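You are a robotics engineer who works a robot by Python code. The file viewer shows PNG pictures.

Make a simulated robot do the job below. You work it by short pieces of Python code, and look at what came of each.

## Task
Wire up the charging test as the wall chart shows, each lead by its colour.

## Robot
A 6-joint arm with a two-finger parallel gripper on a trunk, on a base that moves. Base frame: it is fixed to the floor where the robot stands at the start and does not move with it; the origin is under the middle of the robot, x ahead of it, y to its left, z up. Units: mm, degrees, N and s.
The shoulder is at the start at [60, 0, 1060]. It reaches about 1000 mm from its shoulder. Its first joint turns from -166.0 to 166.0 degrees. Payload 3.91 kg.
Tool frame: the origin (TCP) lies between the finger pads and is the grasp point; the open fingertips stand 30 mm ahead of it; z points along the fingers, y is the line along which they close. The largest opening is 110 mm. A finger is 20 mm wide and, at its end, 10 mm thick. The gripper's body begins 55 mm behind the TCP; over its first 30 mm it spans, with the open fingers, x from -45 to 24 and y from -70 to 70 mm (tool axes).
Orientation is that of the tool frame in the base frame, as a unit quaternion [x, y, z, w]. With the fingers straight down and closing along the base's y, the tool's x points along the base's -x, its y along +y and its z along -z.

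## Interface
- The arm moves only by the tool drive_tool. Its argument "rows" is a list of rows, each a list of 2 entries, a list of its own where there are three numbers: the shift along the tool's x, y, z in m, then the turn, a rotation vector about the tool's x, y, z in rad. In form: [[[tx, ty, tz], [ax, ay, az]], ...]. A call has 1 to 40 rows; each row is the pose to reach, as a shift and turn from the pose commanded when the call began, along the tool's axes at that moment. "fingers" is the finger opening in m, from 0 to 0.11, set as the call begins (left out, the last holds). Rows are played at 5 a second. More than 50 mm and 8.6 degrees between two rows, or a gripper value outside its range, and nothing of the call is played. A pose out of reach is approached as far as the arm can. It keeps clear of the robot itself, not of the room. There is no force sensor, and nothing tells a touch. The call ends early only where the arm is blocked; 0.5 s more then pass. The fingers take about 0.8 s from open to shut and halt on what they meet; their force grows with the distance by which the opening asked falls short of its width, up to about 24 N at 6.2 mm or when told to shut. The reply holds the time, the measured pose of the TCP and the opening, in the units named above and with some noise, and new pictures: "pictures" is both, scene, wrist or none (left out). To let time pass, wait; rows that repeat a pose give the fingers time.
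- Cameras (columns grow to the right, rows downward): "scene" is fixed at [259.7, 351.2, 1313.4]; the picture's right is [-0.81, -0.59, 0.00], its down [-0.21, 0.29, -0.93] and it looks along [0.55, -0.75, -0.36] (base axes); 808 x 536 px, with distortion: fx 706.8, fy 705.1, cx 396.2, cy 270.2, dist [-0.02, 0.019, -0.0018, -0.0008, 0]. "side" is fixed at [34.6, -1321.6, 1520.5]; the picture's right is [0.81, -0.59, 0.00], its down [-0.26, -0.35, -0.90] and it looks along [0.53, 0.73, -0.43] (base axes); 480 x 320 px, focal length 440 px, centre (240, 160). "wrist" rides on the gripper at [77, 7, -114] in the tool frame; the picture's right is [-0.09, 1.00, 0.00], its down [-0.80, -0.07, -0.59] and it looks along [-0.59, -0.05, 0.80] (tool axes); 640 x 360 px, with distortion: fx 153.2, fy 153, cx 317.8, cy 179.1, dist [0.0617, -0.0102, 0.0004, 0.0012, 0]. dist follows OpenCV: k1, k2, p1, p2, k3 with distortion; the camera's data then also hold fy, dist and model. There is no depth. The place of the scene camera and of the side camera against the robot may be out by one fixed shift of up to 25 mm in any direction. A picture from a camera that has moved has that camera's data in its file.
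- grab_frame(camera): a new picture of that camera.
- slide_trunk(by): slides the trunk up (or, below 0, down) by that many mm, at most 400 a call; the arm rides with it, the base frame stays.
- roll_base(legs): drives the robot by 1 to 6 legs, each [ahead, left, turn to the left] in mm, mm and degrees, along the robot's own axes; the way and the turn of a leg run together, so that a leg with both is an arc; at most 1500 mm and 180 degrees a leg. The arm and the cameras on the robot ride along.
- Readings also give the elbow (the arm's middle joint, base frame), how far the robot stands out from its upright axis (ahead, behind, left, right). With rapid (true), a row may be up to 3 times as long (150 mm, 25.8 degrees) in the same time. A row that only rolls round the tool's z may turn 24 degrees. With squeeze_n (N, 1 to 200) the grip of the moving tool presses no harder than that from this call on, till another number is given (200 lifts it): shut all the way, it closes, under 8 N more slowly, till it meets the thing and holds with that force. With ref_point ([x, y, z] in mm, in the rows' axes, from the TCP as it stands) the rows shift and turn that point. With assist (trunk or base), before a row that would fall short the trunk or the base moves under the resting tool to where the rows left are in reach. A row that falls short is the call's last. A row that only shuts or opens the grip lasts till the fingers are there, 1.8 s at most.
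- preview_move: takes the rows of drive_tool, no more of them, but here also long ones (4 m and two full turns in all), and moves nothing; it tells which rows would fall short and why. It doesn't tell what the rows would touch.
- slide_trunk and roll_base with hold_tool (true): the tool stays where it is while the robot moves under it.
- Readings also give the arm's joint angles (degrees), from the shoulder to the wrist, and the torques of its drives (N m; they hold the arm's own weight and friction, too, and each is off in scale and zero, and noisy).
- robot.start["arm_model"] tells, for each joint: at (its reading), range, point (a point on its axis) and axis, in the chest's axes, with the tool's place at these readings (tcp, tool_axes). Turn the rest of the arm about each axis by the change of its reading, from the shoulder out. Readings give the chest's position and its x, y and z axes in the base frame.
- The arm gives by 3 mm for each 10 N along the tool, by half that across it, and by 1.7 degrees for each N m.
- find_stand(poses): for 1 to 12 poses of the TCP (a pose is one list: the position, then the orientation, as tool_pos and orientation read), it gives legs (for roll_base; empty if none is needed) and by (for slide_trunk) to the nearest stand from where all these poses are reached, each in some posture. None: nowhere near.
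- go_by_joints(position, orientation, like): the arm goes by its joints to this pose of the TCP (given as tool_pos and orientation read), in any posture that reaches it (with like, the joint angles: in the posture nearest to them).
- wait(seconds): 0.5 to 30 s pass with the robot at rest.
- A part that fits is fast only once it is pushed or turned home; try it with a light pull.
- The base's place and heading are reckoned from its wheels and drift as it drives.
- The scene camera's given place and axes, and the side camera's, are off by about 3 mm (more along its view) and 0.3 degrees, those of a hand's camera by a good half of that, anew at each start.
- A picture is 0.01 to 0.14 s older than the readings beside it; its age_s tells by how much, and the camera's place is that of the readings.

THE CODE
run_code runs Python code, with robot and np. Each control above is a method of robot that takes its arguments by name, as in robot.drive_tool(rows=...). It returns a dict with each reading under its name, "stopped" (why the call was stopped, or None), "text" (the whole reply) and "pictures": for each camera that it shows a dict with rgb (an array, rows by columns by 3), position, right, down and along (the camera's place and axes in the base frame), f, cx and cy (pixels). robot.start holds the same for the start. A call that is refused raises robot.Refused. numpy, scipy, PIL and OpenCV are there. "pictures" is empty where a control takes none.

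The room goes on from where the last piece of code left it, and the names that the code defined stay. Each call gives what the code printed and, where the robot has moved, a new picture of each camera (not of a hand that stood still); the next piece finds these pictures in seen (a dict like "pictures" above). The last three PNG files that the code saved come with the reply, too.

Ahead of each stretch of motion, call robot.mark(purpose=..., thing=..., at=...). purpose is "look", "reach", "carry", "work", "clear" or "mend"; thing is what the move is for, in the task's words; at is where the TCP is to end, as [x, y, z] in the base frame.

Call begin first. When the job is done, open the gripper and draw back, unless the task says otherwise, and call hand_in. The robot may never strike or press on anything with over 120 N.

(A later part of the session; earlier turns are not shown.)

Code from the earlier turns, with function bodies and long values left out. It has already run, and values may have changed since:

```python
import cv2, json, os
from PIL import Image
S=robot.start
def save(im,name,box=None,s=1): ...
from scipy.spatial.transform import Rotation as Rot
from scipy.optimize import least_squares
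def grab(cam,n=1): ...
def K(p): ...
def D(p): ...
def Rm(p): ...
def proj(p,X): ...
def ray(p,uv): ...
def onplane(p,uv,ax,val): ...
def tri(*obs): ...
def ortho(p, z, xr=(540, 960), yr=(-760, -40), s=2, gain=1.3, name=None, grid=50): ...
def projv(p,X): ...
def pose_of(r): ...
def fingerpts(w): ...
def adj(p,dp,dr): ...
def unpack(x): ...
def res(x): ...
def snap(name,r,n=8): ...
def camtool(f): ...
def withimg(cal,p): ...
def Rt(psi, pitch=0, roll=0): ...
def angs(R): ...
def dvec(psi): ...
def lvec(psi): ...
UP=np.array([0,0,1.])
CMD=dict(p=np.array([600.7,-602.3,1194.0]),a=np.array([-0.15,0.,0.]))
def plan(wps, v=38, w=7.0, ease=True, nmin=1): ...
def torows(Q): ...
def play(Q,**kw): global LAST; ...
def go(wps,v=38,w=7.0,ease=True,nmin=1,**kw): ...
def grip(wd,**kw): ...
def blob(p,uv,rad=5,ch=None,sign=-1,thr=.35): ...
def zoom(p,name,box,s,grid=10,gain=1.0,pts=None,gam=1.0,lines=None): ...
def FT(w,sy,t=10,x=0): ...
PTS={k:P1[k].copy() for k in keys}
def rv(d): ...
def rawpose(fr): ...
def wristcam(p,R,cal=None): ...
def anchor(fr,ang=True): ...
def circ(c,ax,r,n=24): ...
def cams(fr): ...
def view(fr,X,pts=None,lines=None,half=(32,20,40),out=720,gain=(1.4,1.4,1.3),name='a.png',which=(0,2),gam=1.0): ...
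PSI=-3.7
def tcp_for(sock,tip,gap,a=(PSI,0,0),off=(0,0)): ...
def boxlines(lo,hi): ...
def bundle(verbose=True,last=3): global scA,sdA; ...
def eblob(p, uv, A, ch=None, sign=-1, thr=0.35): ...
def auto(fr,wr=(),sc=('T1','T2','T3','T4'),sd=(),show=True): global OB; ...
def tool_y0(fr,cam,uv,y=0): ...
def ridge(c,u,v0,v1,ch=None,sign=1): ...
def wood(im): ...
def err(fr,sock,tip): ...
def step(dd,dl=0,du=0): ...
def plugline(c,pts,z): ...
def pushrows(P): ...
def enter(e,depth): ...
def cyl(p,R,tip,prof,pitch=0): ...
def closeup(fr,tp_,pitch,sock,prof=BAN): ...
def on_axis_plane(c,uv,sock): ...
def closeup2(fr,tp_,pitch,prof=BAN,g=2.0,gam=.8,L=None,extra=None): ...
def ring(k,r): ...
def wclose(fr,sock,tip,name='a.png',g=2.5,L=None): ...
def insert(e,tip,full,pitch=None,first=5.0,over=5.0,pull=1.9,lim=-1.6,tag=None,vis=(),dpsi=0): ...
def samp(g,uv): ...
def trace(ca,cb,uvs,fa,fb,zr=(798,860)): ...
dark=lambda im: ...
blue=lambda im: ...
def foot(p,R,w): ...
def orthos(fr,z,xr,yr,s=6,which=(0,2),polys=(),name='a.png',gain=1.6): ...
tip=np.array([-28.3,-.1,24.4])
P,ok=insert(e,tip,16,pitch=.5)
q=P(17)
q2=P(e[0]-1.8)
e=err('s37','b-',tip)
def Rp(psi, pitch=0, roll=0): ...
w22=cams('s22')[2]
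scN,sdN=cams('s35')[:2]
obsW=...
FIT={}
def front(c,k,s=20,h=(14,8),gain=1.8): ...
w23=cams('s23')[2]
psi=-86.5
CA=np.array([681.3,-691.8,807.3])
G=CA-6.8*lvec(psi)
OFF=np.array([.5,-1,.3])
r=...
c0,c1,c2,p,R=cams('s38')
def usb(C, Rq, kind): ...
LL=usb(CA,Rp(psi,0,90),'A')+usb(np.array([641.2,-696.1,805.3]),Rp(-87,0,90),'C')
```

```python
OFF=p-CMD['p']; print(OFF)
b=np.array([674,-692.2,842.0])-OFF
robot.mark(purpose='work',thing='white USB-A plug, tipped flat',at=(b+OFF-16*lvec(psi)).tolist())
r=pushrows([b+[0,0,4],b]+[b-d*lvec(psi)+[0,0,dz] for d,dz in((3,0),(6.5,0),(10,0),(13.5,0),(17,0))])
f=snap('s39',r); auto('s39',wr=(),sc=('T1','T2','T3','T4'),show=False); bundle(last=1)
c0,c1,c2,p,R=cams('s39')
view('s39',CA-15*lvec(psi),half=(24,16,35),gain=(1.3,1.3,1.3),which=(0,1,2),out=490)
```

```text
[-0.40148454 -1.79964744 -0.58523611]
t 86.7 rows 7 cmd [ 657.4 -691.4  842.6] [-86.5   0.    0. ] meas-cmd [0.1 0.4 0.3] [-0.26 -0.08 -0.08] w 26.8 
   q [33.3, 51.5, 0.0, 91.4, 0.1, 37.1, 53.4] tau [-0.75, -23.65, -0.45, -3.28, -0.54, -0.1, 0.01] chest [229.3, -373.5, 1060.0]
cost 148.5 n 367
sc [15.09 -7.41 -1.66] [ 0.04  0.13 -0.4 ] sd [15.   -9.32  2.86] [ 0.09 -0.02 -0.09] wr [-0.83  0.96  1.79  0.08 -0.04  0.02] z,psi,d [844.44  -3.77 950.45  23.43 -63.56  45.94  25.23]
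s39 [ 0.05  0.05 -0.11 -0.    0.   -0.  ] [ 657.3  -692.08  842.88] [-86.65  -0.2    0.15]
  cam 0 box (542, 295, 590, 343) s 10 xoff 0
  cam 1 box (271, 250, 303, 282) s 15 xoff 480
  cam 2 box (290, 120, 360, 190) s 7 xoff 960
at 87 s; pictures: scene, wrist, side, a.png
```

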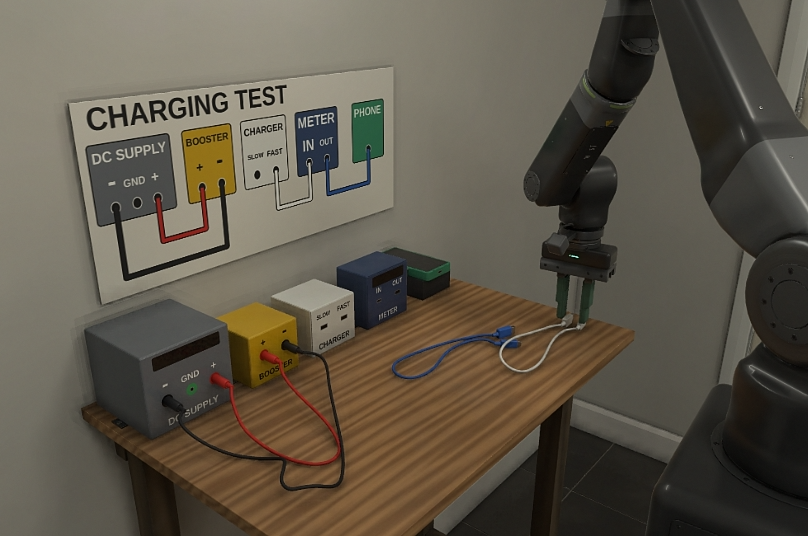

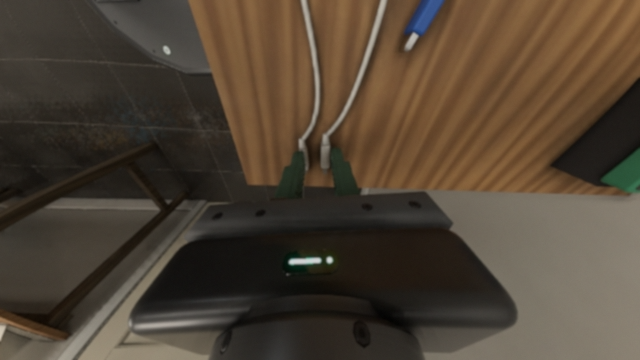

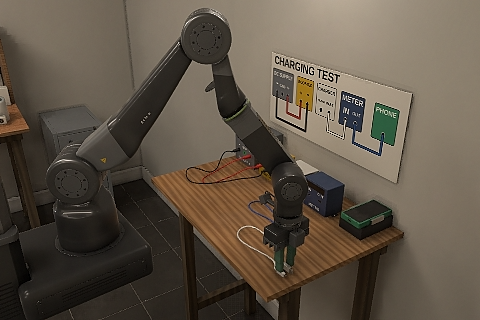

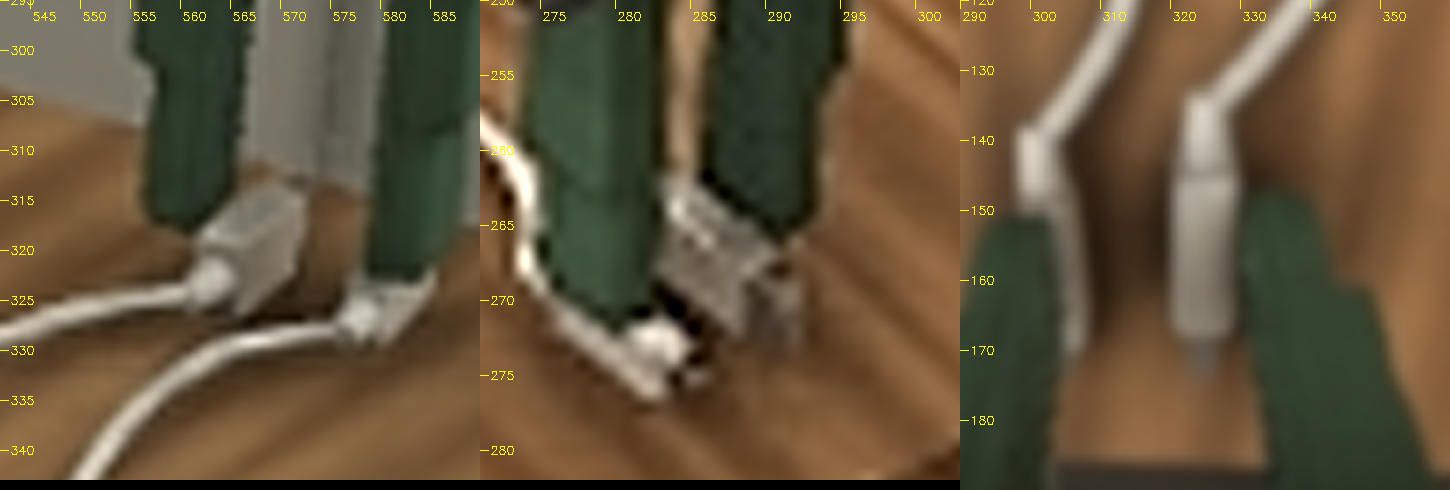

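```python
CA=np.array([665.6,-692.6,807.3]); psi=-87.5
LL=usb(CA,Rp(psi,0,90),'A')
view('s39',CA,lines=LL,half=(18,20,26),gain=(1.3,1.2,1.3))
def pose_about(Xw,xt,a): return Xw-Rt(*a)@np.array(xt)
sv=dict(CMD)
CMD['p']=np.array([665.6,-692.6,839.]);CMD['a']=np.array([psi,0,0])
pivt=np.array([0,-4.25,39.7])
wps=[]
for X,ro in [([668,-692.5,807],6),([685,-692,811],22),([699,-692,807],40),([703,-692,800.3],46)]:
    a=(-88,0,ro); wps.append((pose_about(np.array(X),pivt,a),a)); print(wps[-1])
Q=plan(wps,v=20,w=6); CMD.update(sv)
pv=robot.preview_move(rows=torows(Q)); print(len(Q),pv['text'])
AM=S['arm_model']
def fk(q):
    T=np.eye(4)
    for qi,at,pt,ax in zip(q,AM['at'],AM['point'],AM['axis']):
        if np.linalg.norm(ax)<.5: continue
        R=rv(np.array(ax)*(qi-at)); M=np.eye(4); M[:3,:3]=R; M[:3,3]=np.array(pt)-R@np.array(pt); T=T@M
    return T[:3,:3]@np.array(AM['tcp'])+T[:3,3]+np.array(LAST['chest position']),T[:3,:3]@np.array(AM['tool_axes']).T
def ik(p,a,q0):
    R=Rt(*a)
    def rs(q):
        P_,R_=fk(q); return np.r_[P_-p,200*Rot.from_matrix(R_@R.T).as_rotvec(),q[2]]
    return least_squares(rs,q0).x
q=np.array(LAST['joint angles'])
for row in Q: q=ik(row[:3],row[3:],q); print(q.round(0))
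```

```text
cam 0 box (548, 301, 584, 337) s 20 xoff 0
  cam 2 box (299, 129, 351, 181) s 13 xoff 720
(array([ 668.07689119, -692.4973149 ,  846.92676522]), (-88, 0, 6))
(array([ 674.07530871, -692.38149863,  849.40127705]), (-88, 0, 22))
(array([ 676.75058278, -692.77696677,  840.14381173]), (-88, 0, 40))
(array([ 677.41010617, -692.89361878,  830.93513146]), (-88, 0, 46))
10 every row is in reach
[33. 52.  0. 91.  2. 36. 53.]
[34. 51.  0. 92.  7. 32. 48.]
[36. 50. -0. 93. 16. 29. 39.]
[38. 49. -0. 93. 27. 26. 27.]
[40. 49. -0. 93. 40. 25. 13.]
[43. 50. -0. 93. 54. 25. -3.]
[ 47.  51.   0.  94.  68.  28. -19.]
[ 50.  53.  -0.  94.  81.  31. -34.]
[ 53.  55.  -0.  95.  88.  35. -43.]
[ 54.  56.   0.  95.  91.  36. -47.]
at 87 s; pictures: scene, wrist, side, a.png
```

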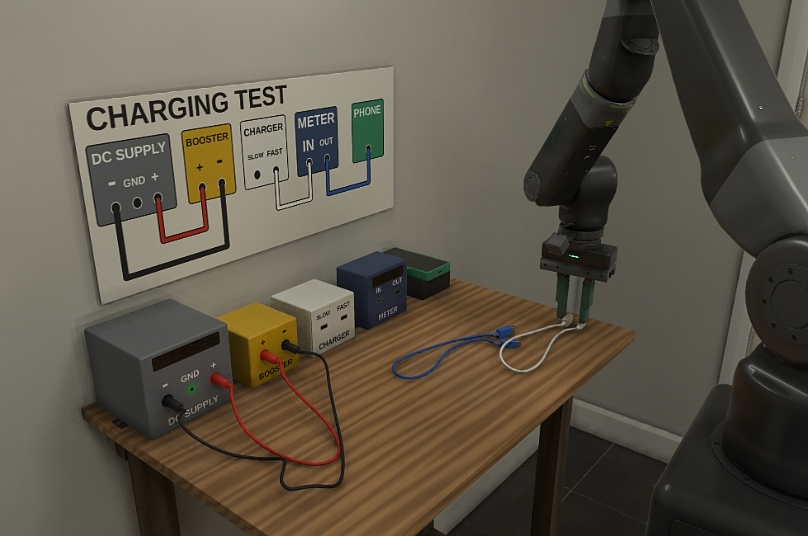

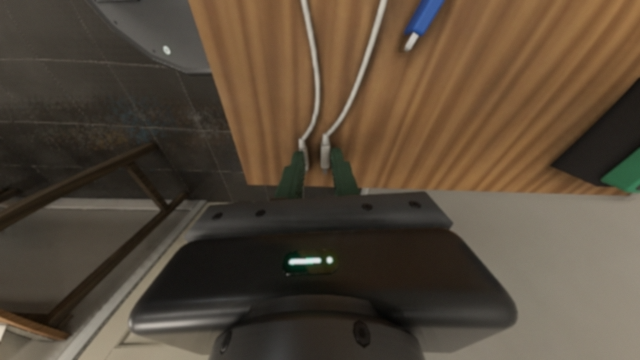

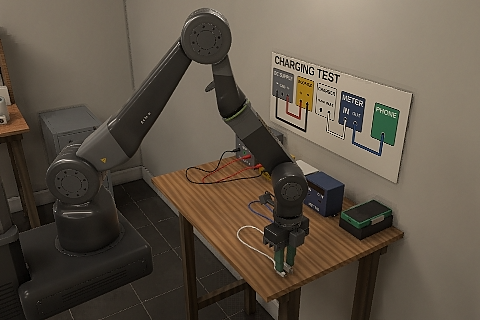

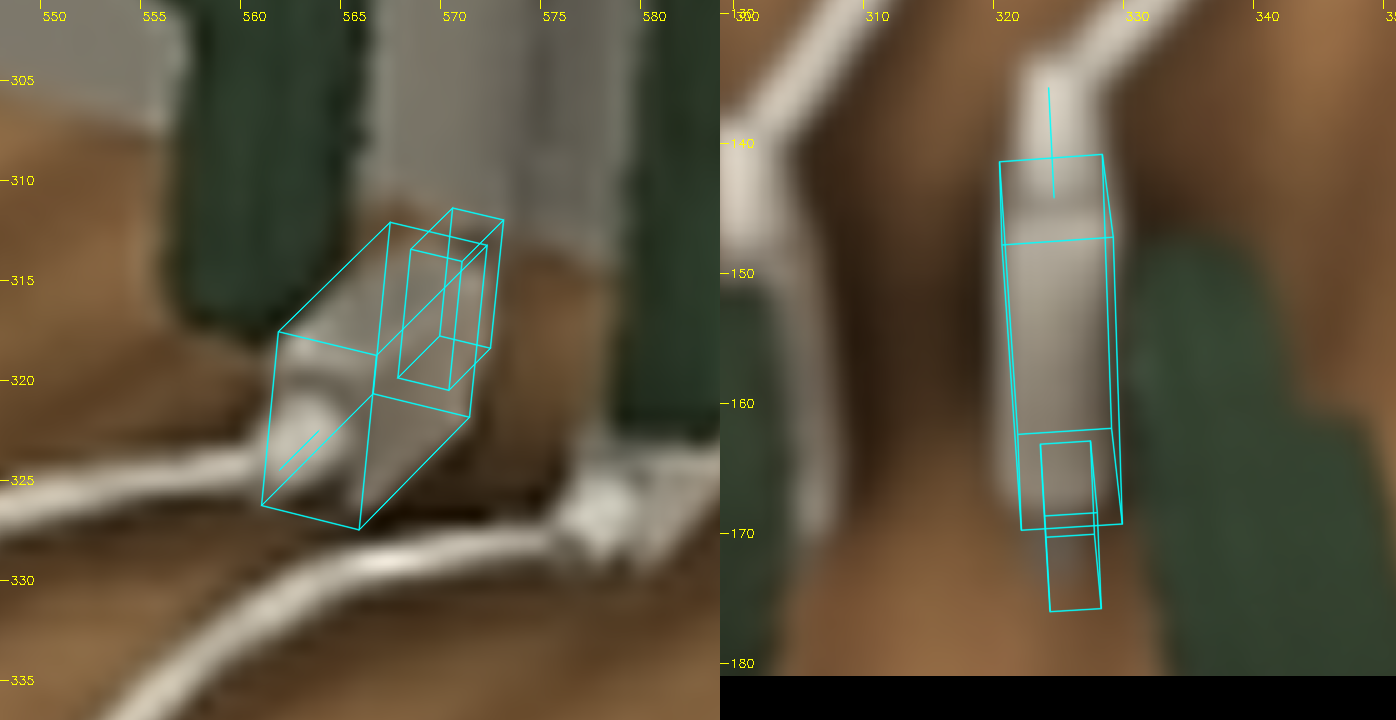

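```python
OFF=np.array([-.2,-1.0,0.1])
robot.mark(purpose='reach',thing='white USB-A plug, top edge',at=[665,-691,838.8])
r=go([(np.array([664.2,-691,842.5])-OFF,-89),(np.array([665,-691,838.8])-OFF,-89)],v=5,ease=False,fingers=.016)
r=grip(0)
pivt=np.array([0,-4.25,39.5])
wps=[]
for X,ro in [([667,-691,806],5),([684,-691,810],22),([699,-691,806],40),([703,-691,800.4],46)]:
    a=(-89,0,ro); wps.append((pose_about(np.array(X),pivt,a)-OFF,a))
robot.mark(purpose='work',thing='white USB-A plug, laid flat',at=wps[-1][0].tolist())
r=go(wps,v=20,w=5.5)
f=snap('s40',r); c0,c1,c2,p,R=cams('s40')
LL=usb(p+R@[0,0,31.5],Rp(-89,0,90+46),'A')
view('s40',p+R@[0,0,31.5],lines=LL,half=(20,16,30),gain=(1.3,1.3,1.3),which=(0,1,2),out=480)
view('s40',p+R@[0,0,31.5],half=(20,16,30),gain=(1.3,1.3,1.3),which=(0,1,2),out=480,name='b.png')
```

```text
t 87.5 rows 3 cmd [ 665.2 -690.   838.7] [-89.   0.   0.] meas-cmd [-0.2 -1.4  2.8] [-0.19  0.32 -0.  ] w 15.9 
   q [32.6, 52.0, 0.0, 90.6, -0.3, 37.1, 56.8] tau [-1.25, -19.14, 0.04, -1.83, -0.23, 0.12, 0.04] chest [229.0, -373.3, 1060.2]
t 88.8 rows 1 cmd [ 665.2 -690.   838.7] [-89.   0.   0.] meas-cmd [-1.2 -0.5  1.2] [-0.19  0.32 -0.  ] w 8.0 
   q [32.5, 52.1, 0.0, 90.6, -0.4, 37.0, 57.0] tau [-0.84, -20.79, 0.17, -2.2, -0.15, 0.08, 0.0] chest [229.0, -373.3, 1060.0]
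t 91.4 rows 11 cmd [ 677.7 -690.4  830.8] [-89.   0.  46.] meas-cmd [-1.  -1.5  1.7] [-0.17 -0.09  0.21] w 8.0 
   q [53.6, 55.4, 0.0, 95.4, 92.9, 36.0, -47.6] tau [-1.0, -22.3, 0.21, -1.57, 0.29, 0.23, 0.08] chest [228.3, -373.8, 1060.7]
  cam 0 box (528, 292, 568, 332) s 12 xoff 0
  cam 1 box (280, 244, 312, 276) s 15 xoff 480
  cam 2 box (287, 126, 347, 186) s 8 xoff 960
  cam 0 box (528, 292, 568, 332) s 12 xoff 0
  cam 1 box (280, 244, 312, 276) s 15 xoff 480
  cam 2 box (287, 126, 347, 186) s 8 xoff 960
at 91 s; pictures: scene, wrist, side, a.png, b.png
```

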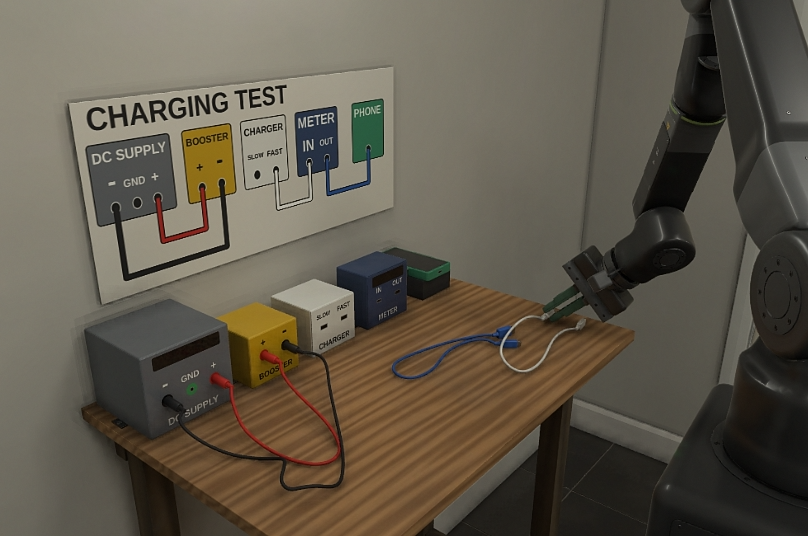

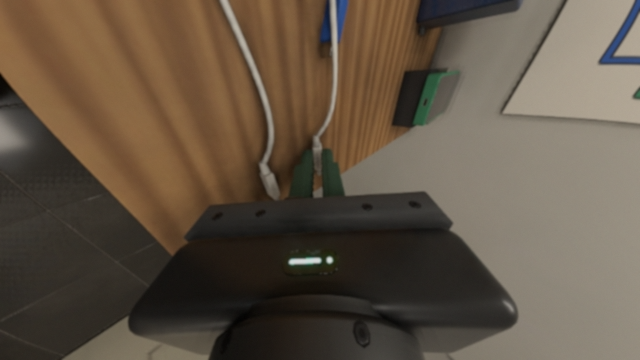

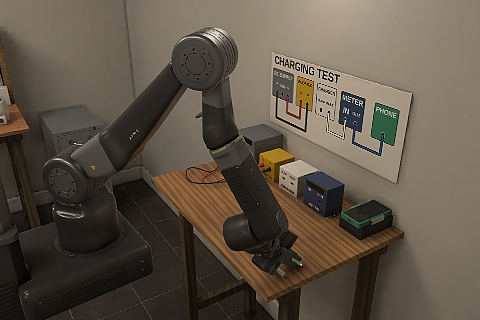

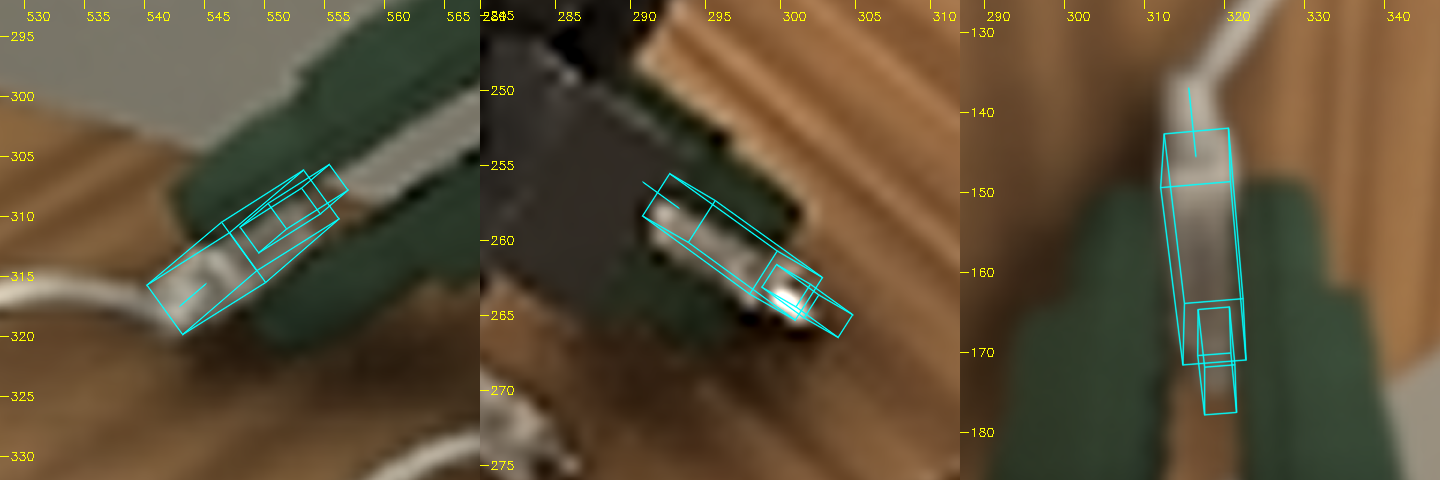

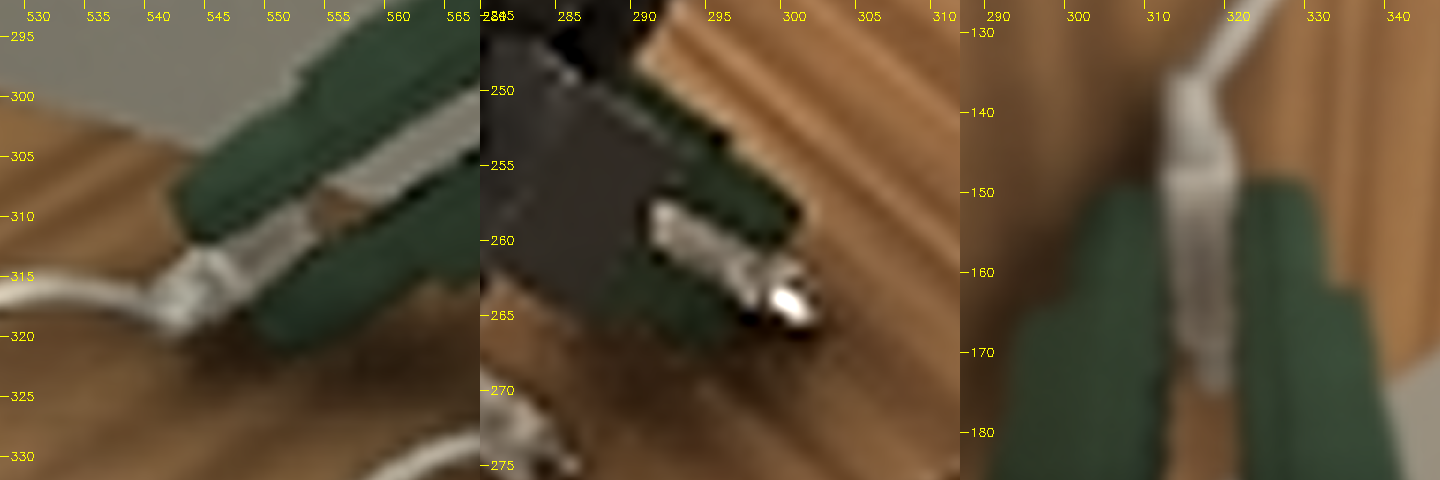

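```python
Rc=Rt(*CMD['a']); b=CMD['p'].copy()
r=play([np.r_[b+Rc@[0,3.5,0],CMD['a']]],fingers=.015)
f=snap('s41',r)
robot.mark(purpose='clear',thing='white USB-A plug',at=(b+Rc@[0,3.5,-14]).tolist())
r=pushrows([b+Rc@[0,3.5,-d] for d in (4,9,14)])
f=snap('s42',r); c0,c1,c2,p,R=cams('s42')
view('s41',np.array([697,-691,805]),half=(20,16,30),gain=(1.3,1.3,1.3),which=(0,1,2),out=480)
view('s42',np.array([697,-691,805]),half=(20,16,30),gain=(1.3,1.3,1.3),which=(0,1,2),out=480,name='b.png')
```

```text
t 92.2 rows 1 cmd [ 680.2 -690.4  833.3] [-89.   0.  46.] meas-cmd [-0.7 -0.2  1.7] [-0.29 -0.23  0.13] w 15.0 
   q [53.2, 55.2, 0.0, 95.3, 92.6, 35.7, -46.7] tau [-0.61, -23.08, -0.04, -2.02, 0.38, 0.59, -0.01] chest [228.5, -373.8, 1060.7]
t 93.7 rows 3 cmd [ 670.1 -690.6  843. ] [-89.   0.  46.] meas-cmd [-0.  -0.7  0.7] [-0.29 -0.23  0.13] w 15.0 
   q [54.1, 53.5, 0.0, 96.5, 91.2, 36.2, -46.0] tau [-1.19, -22.34, 0.3, -2.34, 0.38, 0.4, 0.07] chest [228.4, -373.8, 1060.7]
  cam 0 box (528, 296, 568, 336) s 12 xoff 0
  cam 1 box (279, 246, 311, 278) s 15 xoff 480
  cam 2 box (279, 126, 339, 186) s 8 xoff 960
  cam 0 box (528, 296, 568, 336) s 12 xoff 0
  cam 1 box (279, 246, 311, 278) s 15 xoff 480
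  cam 2 box (279, 120, 339, 180) s 8 xoff 960
at 94 s; pictures: scene, wrist, side, a.png, b.png
```

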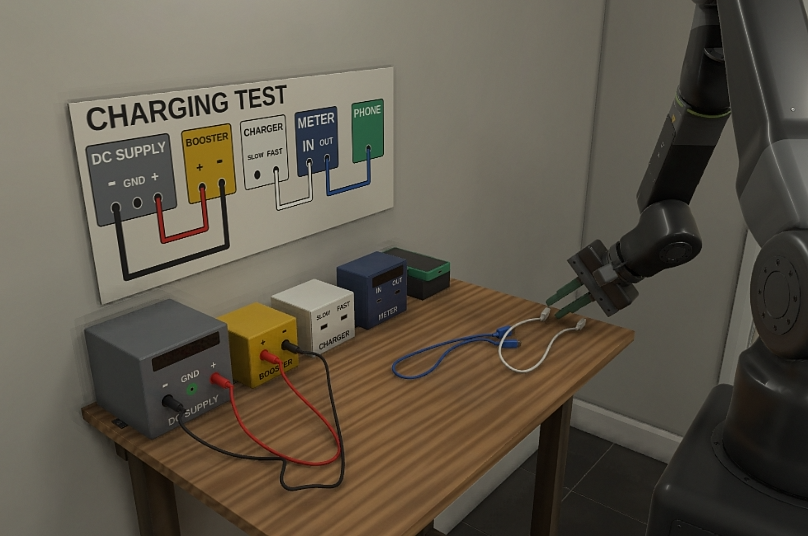

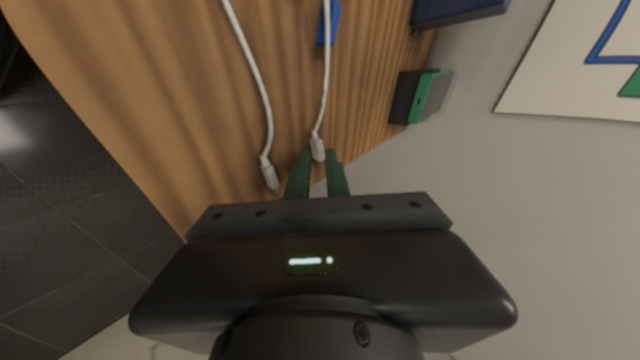

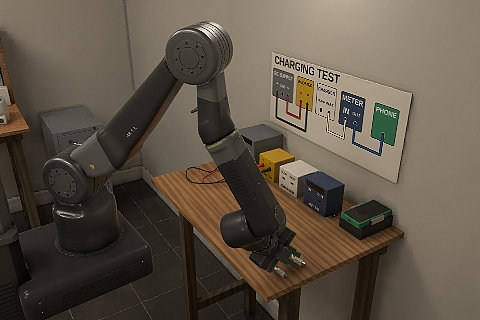

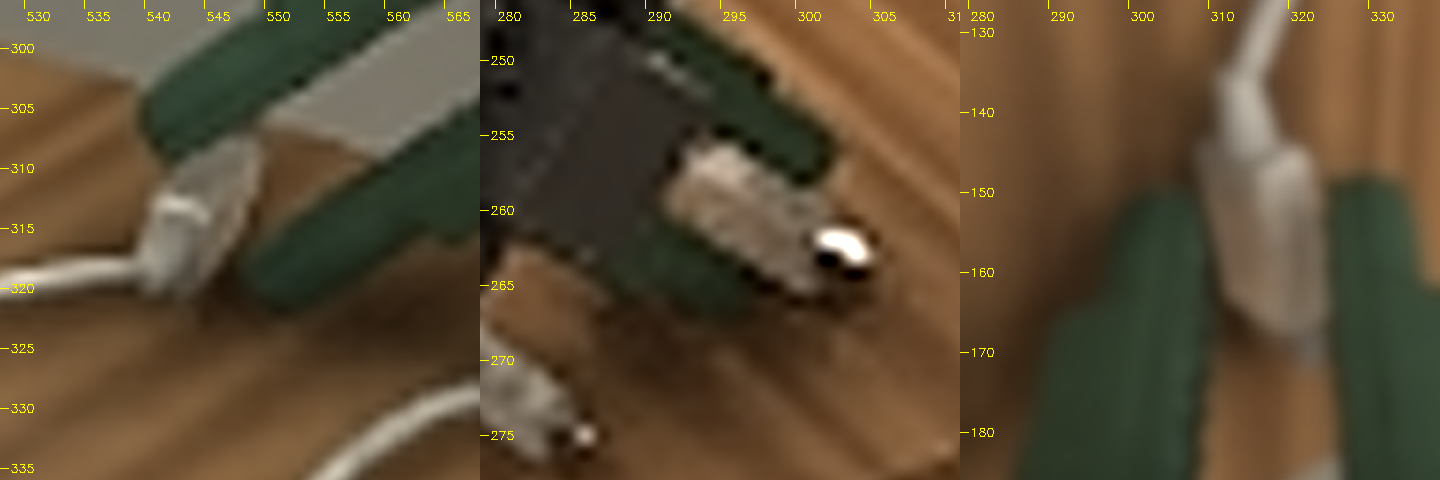

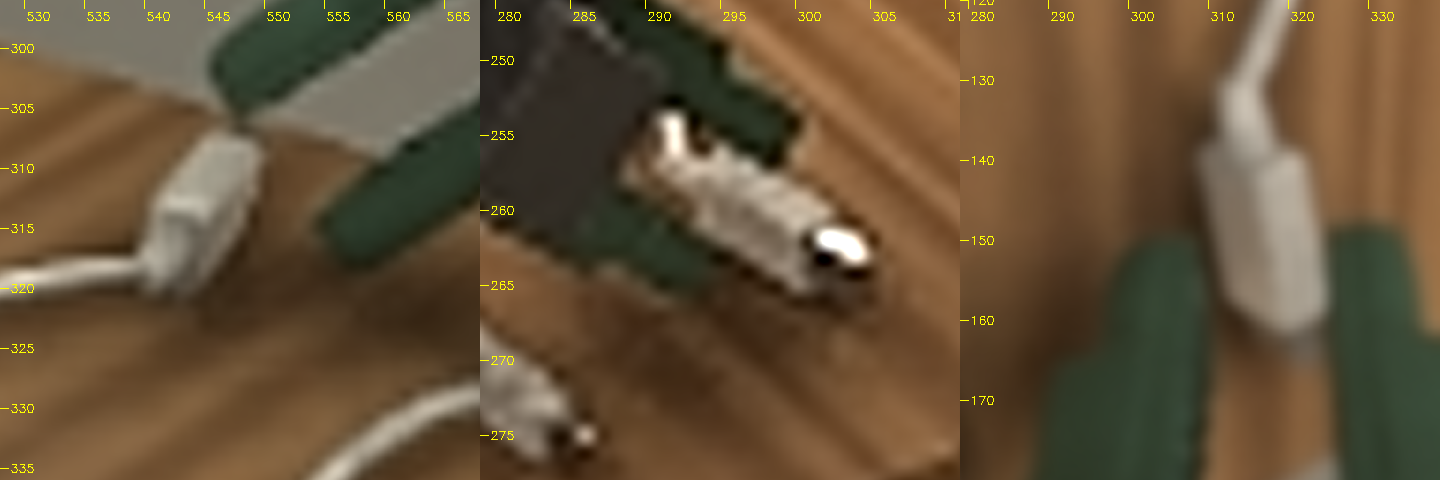

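```python
def autoT(fr,L=('T1','T2','T3','T4'),wr=(),show=False):
    auto(fr,wr=wr,sc=L,show=show); bundle(last=1)
autoT('s42',show=True); c0,c1,c2,p,R=cams('s42')
CA=np.array([704.5,-690.5,807.3]); psi=-84
LL=usb(CA,Rp(psi,0,90),'A')
view('s42',CA,lines=LL,half=(15,12,20),gain=(1.4,1.3,1.5),which=(0,1,2),out=480)
zoom(c0,'b.png',(480,295,600,380),12,5,1.2)
zoom(c2,'c.png',(220,0,380,200),6,10,1.3)
```

```text
sc T1 [608.37 309.74] [0.49 0.6 ] 26
 sc T2 [600.69 298.81] [0.64 0.48] 29
 sc T3 [581.31 272.64] [0.23 0.47] 29
 sc T4 [573.58 262.1 ] [0.24 0.6 ] 35
cost 151.2 n 371
sc [14.99 -7.5  -1.71] [ 0.03  0.12 -0.39] sd [15.07 -9.41  2.89] [ 0.09 -0.03 -0.08] wr [-0.83  0.95  1.71  0.08 -0.04  0.01] z,psi,d [844.56  -3.76 950.42  23.43 -63.64  45.94  25.23]
s42 [-0.59  0.1  -0.59 -0.02  0.02  0.02] [ 669.44 -692.62  842.89] [-89.19  -0.14  46.22]
  cam 0 box (529, 299, 559, 329) s 16 xoff 0
  cam 1 box (285, 248, 309, 272) s 20 xoff 480
  cam 2 box (296, 128, 336, 168) s 12 xoff 960
at 94 s; pictures: a.png, b.png, c.png
```

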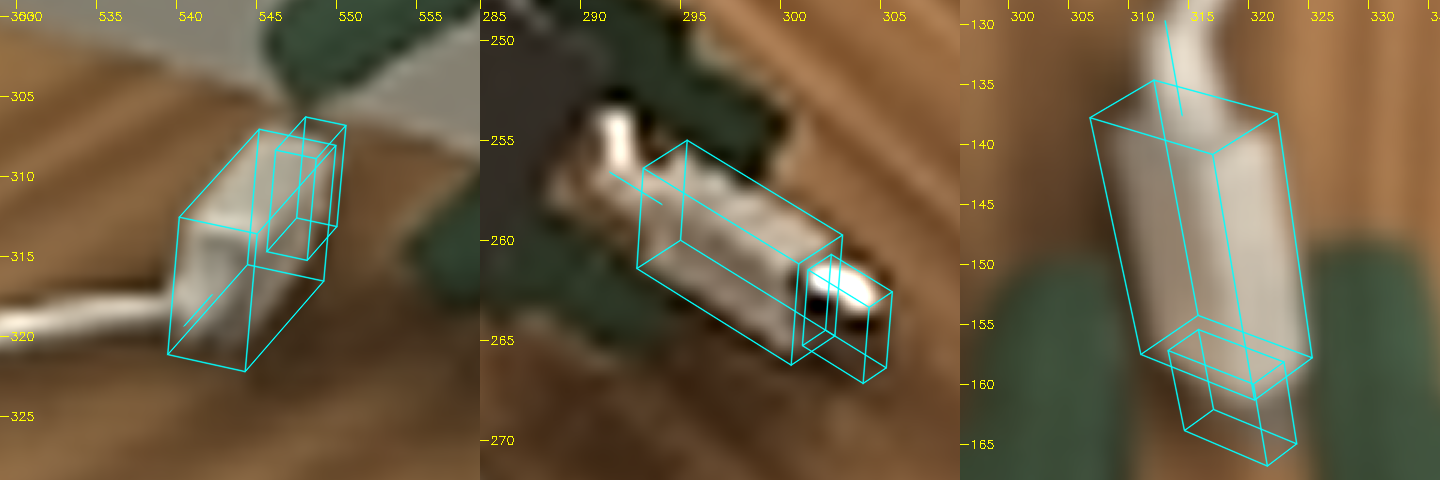

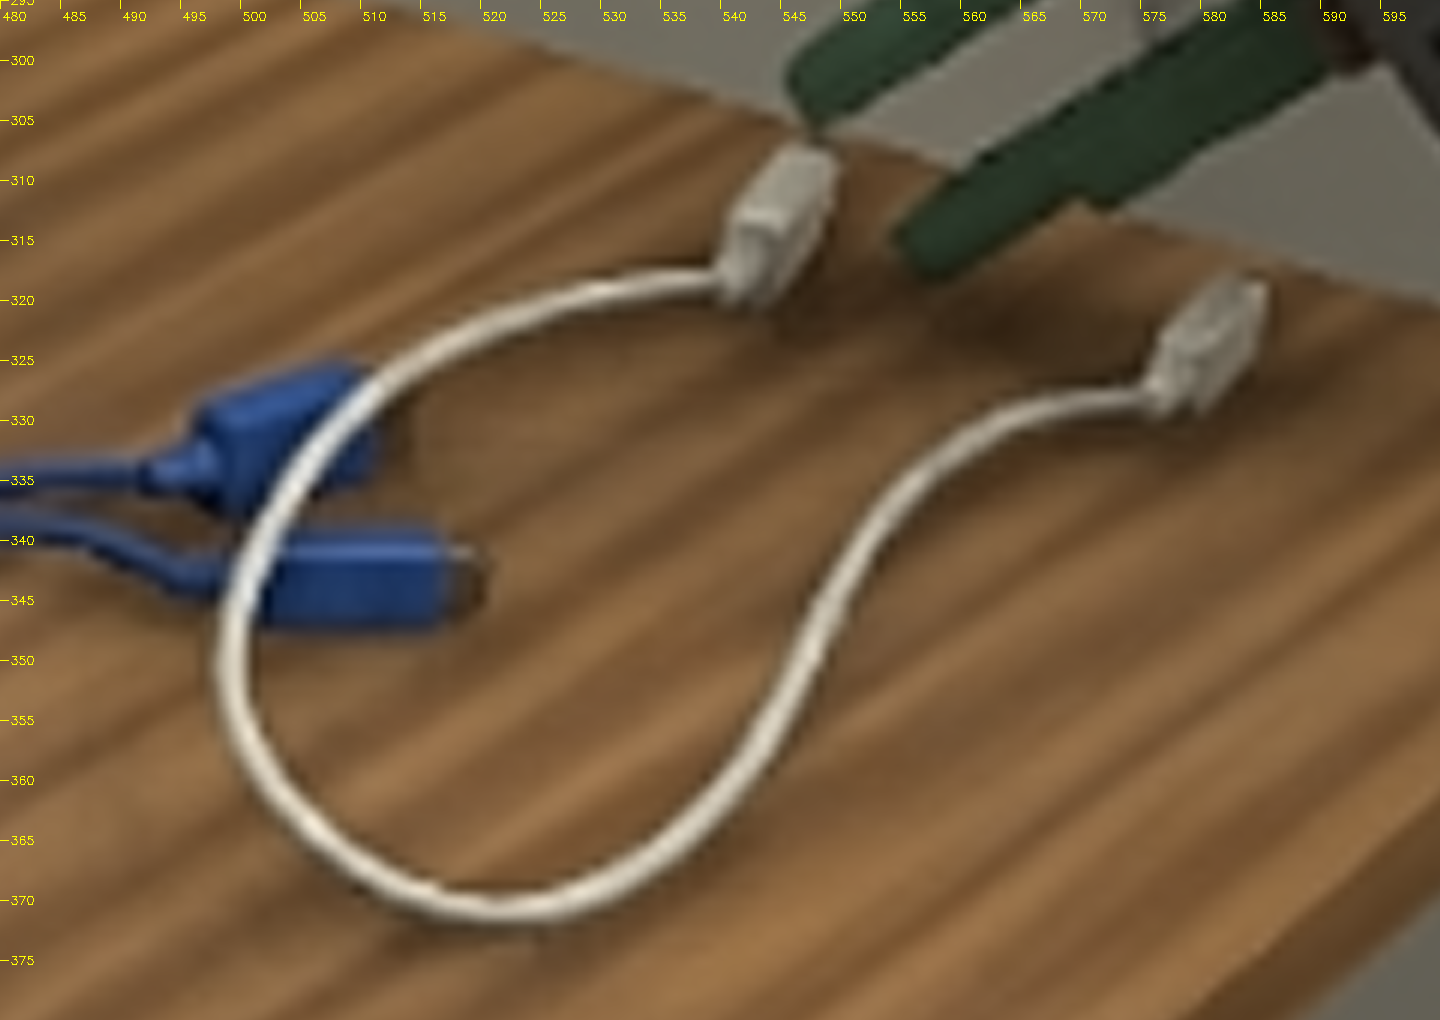

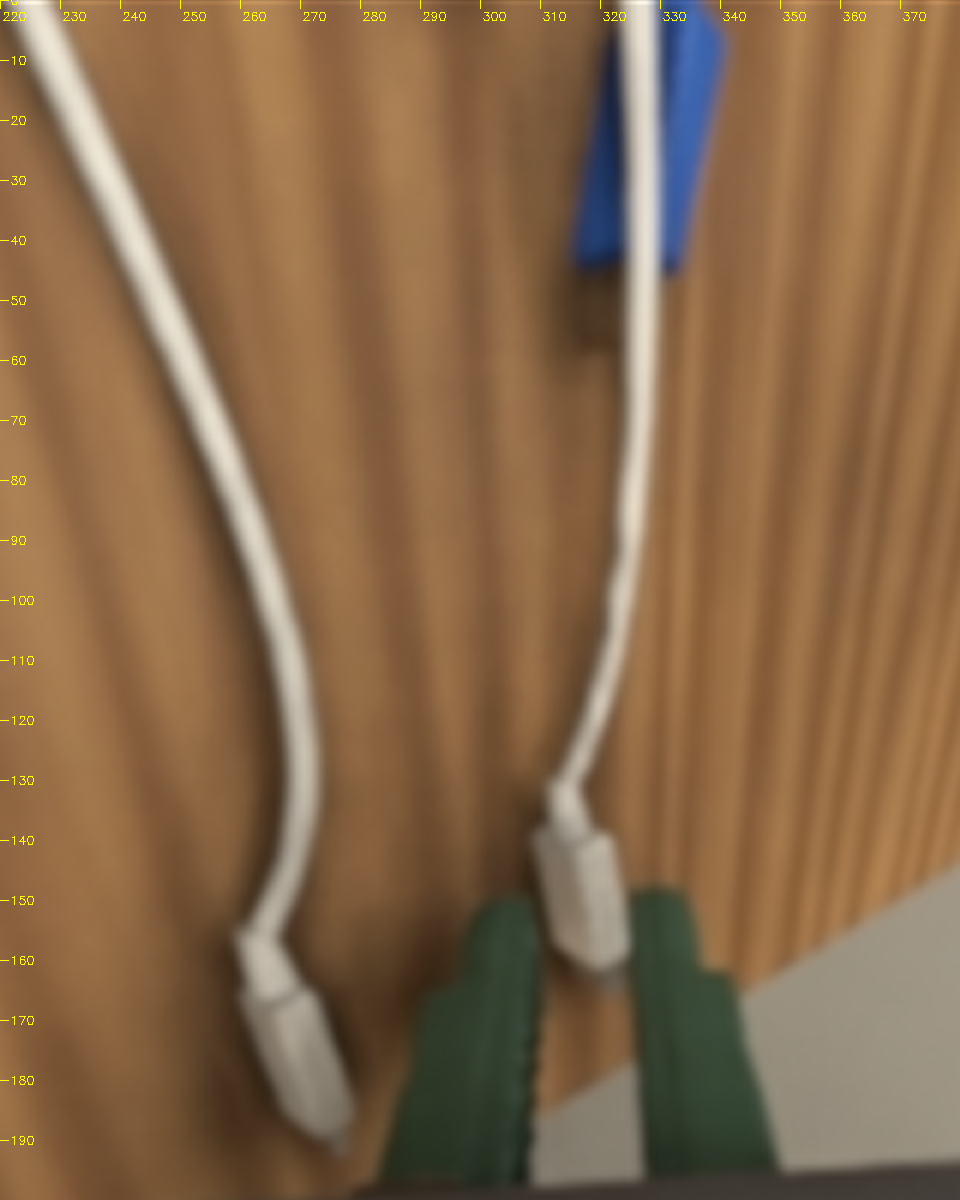

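```python
def fitbox(ob,x0,dims,prior=None):
    def rs(x):
        r=[projv(c,x[:3]+Rp(*x[3:6])@(np.array(s)*np.array(dims)/2))[0]-uv for c,s,uv in ob]
        return np.concatenate(r+([prior(x)] if prior else []))
    s=least_squares(rs,x0); print(s.x.round(1),np.sqrt(np.mean(s.fun**2)).round(2)); return s.x
x=fitbox([(c2,(-1,-1,-1),(308.3,139.3)),(c2,(1,-1,-1),(312,157.2)),(c2,(-1,-1,1),(317.3,140.9)),(c2,(1,-1,1),(320.3,160)),(c2,(-1,1,1),(322.3,139.3)),(c2,(1,1,1),(324.5,157.6)),
 (c0,(-1,1,1),(541.3,312.3)),(c0,(-1,-1,1),(545.5,313.7)),(c0,(-1,-1,-1),(543,321)),(c0,(1,1,1),(545.8,307)),(c0,(1,-1,1),(549.7,308.2))],np.r_[CA,psi,0,10],(24.6,7.7,14.8))
LL=usb(x[:3],Rp(x[3],x[4],90+x[5]),'A')
view('s42',CA,lines=LL,half=(15,12,20),gain=(1.4,1.3,1.5),which=(0,1,2),out=480)
Pv=x[:3]+Rp(*x[3:6])@[0,-4.25,-8]; print('pivot',Pv)
```

```text
[ 704.8 -690.9  807.8  -84.4    0.1    4.2] 0.45
  cam 0 box (529, 299, 559, 329) s 16 xoff 0
  cam 1 box (285, 248, 309, 272) s 20 xoff 480
  cam 2 box (296, 128, 336, 168) s 12 xoff 960
pivot [ 701.20038694 -691.28612121  799.47357839]
at 94 s; pictures: a.png
```

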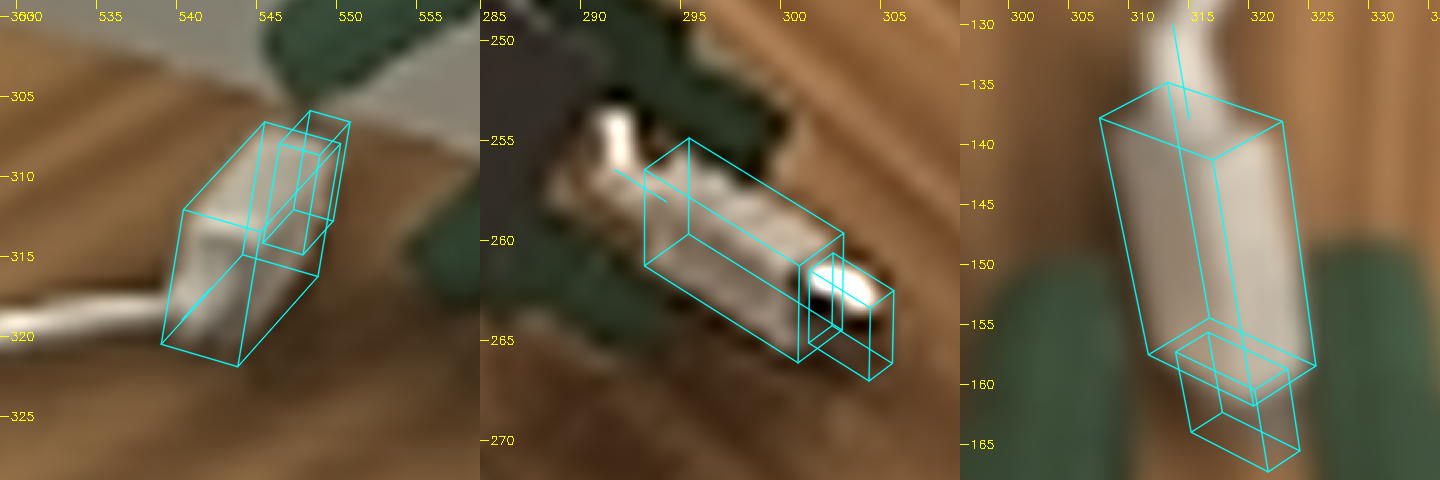

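```python
def rollpath(Pv,psi,H,T,thetas,press,OFF,phi0=20,qy=4.5):
    r=np.hypot(H,T); al=np.degrees(np.arctan2(T,H)); Q=[]
    for th,pr in zip(thetas,np.broadcast_to(press,len(thetas))):
        t=np.radians(th); phi=phi0 if th<=phi0 else max(0,phi0*(1-(th-phi0)/55))
        if th<=phi0: x,h=H*np.sin(t)-T*np.cos(np.radians(phi)),H*np.cos(t)+T*np.sin(np.radians(phi))
        else: x,h=r*np.sin(np.radians(th-al)),r*np.cos(np.radians(th-al))
        a=np.array([psi,0,phi]); X=Pv-x*lvec(psi)+(h-pr)*UP
        Q.append(np.r_[pose_about(X,[0,qy,30],a)-OFF,a])
    return np.array(Q)
psi=-84.5; Pv=np.array([701.2,-691.3,799.3]); OFF=np.array([-.4,-1.2,.1])
RP=rollpath(Pv,psi,15.8,8.5,[3,3,12,21,31],[-5,1.3,1.4,1.4,1.4],OFF)
a=np.array([psi-2,0,30]); w1=pose_about(Pv+[0,0,0]-(-2)*lvec(psi)+29*UP,[0,4.5,30],a)-OFF
Q=np.vstack([plan([(w1,a),(RP[0,:3],RP[0,3:])],v=10,w=6,ease=False),RP[1:]])
robot.mark(purpose='work',thing='white USB-A plug, rolled flat',at=[681,-693,838])
print(Q.round(1))
r=play(Q,fingers=0.0)
f=snap('s43',r); autoT('s43'); c0,c1,c2,p,R=cams('s43')
view('s43',CA+[-6,0,0],half=(15,12,24),gain=(1.5,1.3,1.5),which=(0,1,2),out=480)
```

```text
[[ 674.8 -690.9  847.7  -88.3    0.    40.8]
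 [ 679.6 -691.   850.8  -87.5    0.    35.6]
 [ 684.4 -691.1  851.9  -86.6    0.    30.4]
 [ 689.3 -691.   851.5  -85.6    0.    25.2]
 [ 694.3 -690.8  849.5  -84.5    0.    20. ]
 [ 694.3 -690.8  843.2  -84.5    0.    20. ]
 [ 691.9 -691.   842.8  -84.5    0.    20. ]
 [ 689.6 -691.3  842.3  -84.5    0.    19.6]
 [ 688.2 -691.4  843.3  -84.5    0.    16. ]]
t 95.9 rows 9 cmd [ 688.2 -691.4  843.3] [-84.5   0.   16. ] meas-cmd [-0.8 -0.2  2.4] [0.04 0.21 0.03] w 0.0 
   q [36.1, 50.6, 0.0, 90.6, 22.4, 28.2, 29.7] tau [-1.24, -21.23, 0.06, -2.76, -0.14, 0.06, 0.02] chest [228.5, -373.4, 1060.6]
cost 152.5 n 375
sc [14.99 -7.45 -1.68] [ 0.04  0.12 -0.4 ] sd [15.03 -9.4   2.92] [ 0.09 -0.03 -0.08] wr [-0.82  0.95  1.71  0.08 -0.04  0.01] z,psi,d [844.54  -3.76 950.42  23.44 -63.64  45.93  25.23]
s43 [ 0.31  0.05 -0.01  0.    0.01 -0.01] [ 687.59 -693.1   845.7 ] [-84.5    0.18  16.17]
  cam 0 box (532, 300, 562, 330) s 16 xoff 0
  cam 1 box (284, 249, 308, 273) s 20 xoff 480
  cam 2 box (293, 127, 341, 175) s 10 xoff 960
at 96 s; pictures: scene, wrist, side, a.png
```

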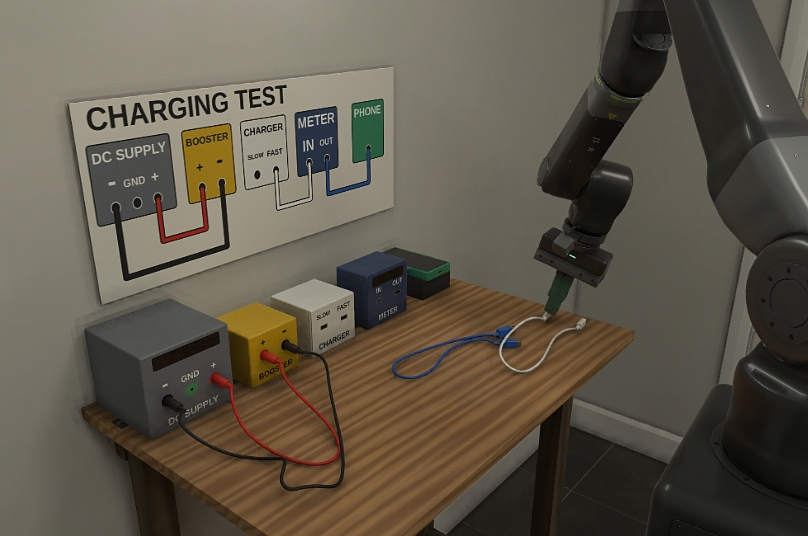

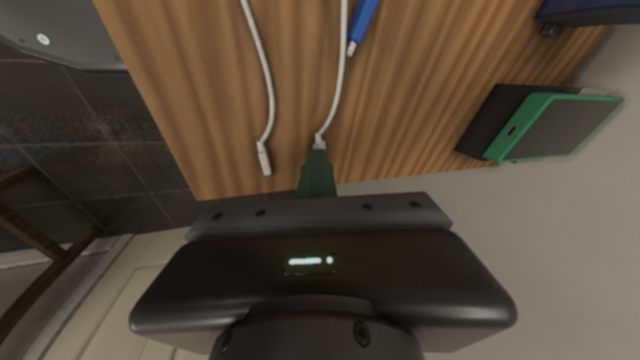

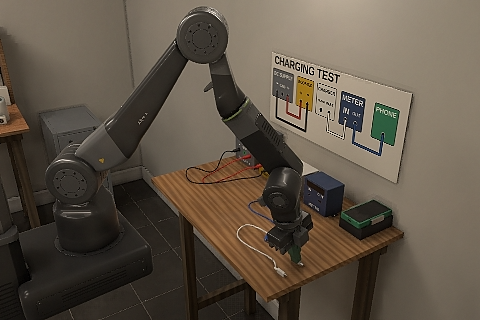

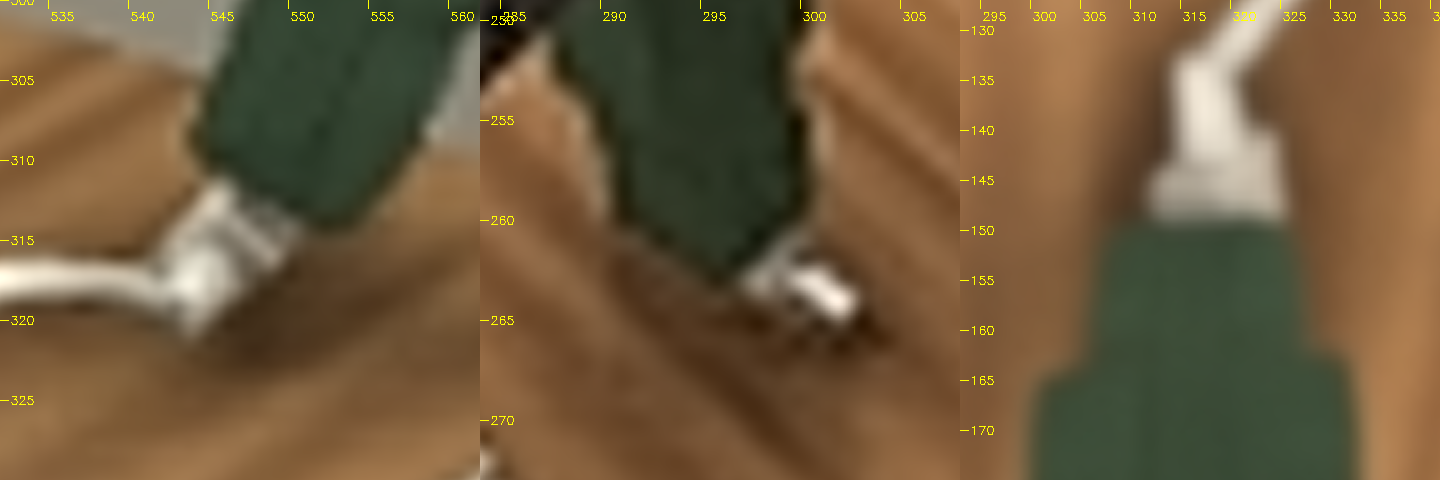

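```python
RP=rollpath(Pv,psi,15.8,8.5,[42,53,64,75,84,90],[.8,.7,.7,.7,.5,.3],OFF)
r=play(RP)
f=snap('s44',r); autoT('s44')
view('s44',CA+[-12,0,-3],half=(15,12,24),gain=(1.5,1.3,1.5),which=(0,1,2),out=480)
```

```text
t 97.5 rows 6 cmd [ 681.4 -692.   837.4] [-84.5   0.    0. ] meas-cmd [-0.3 -1.  -0.1] [-0.07 -0.25 -0.07] w 0.0 
   q [32.0, 53.6, 0.0, 87.7, 0.2, 38.7, 52.5] tau [-0.5, -24.53, 0.06, -3.23, -0.42, -0.11, -0.01] chest [228.7, -373.2, 1060.3]
cost 154.7 n 379
sc [14.95 -7.29 -1.68] [ 0.03  0.12 -0.4 ] sd [14.84 -9.39  2.95] [ 0.09 -0.03 -0.09] wr [-0.78  0.96  1.68  0.08 -0.05  0.01] z,psi,d [844.58  -3.77 950.41  23.47 -63.67  45.94  25.23]
s44 [ 0.93  0.28 -0.1  -0.01  0.05 -0.01] [ 681.58 -693.86  837.48] [-84.52  -0.3    0.14]
  cam 0 box (536, 302, 566, 332) s 16 xoff 0
  cam 1 box (282, 251, 306, 275) s 20 xoff 480
  cam 2 box (303, 129, 351, 177) s 10 xoff 960
at 98 s; pictures: scene, wrist, side, a.png
```

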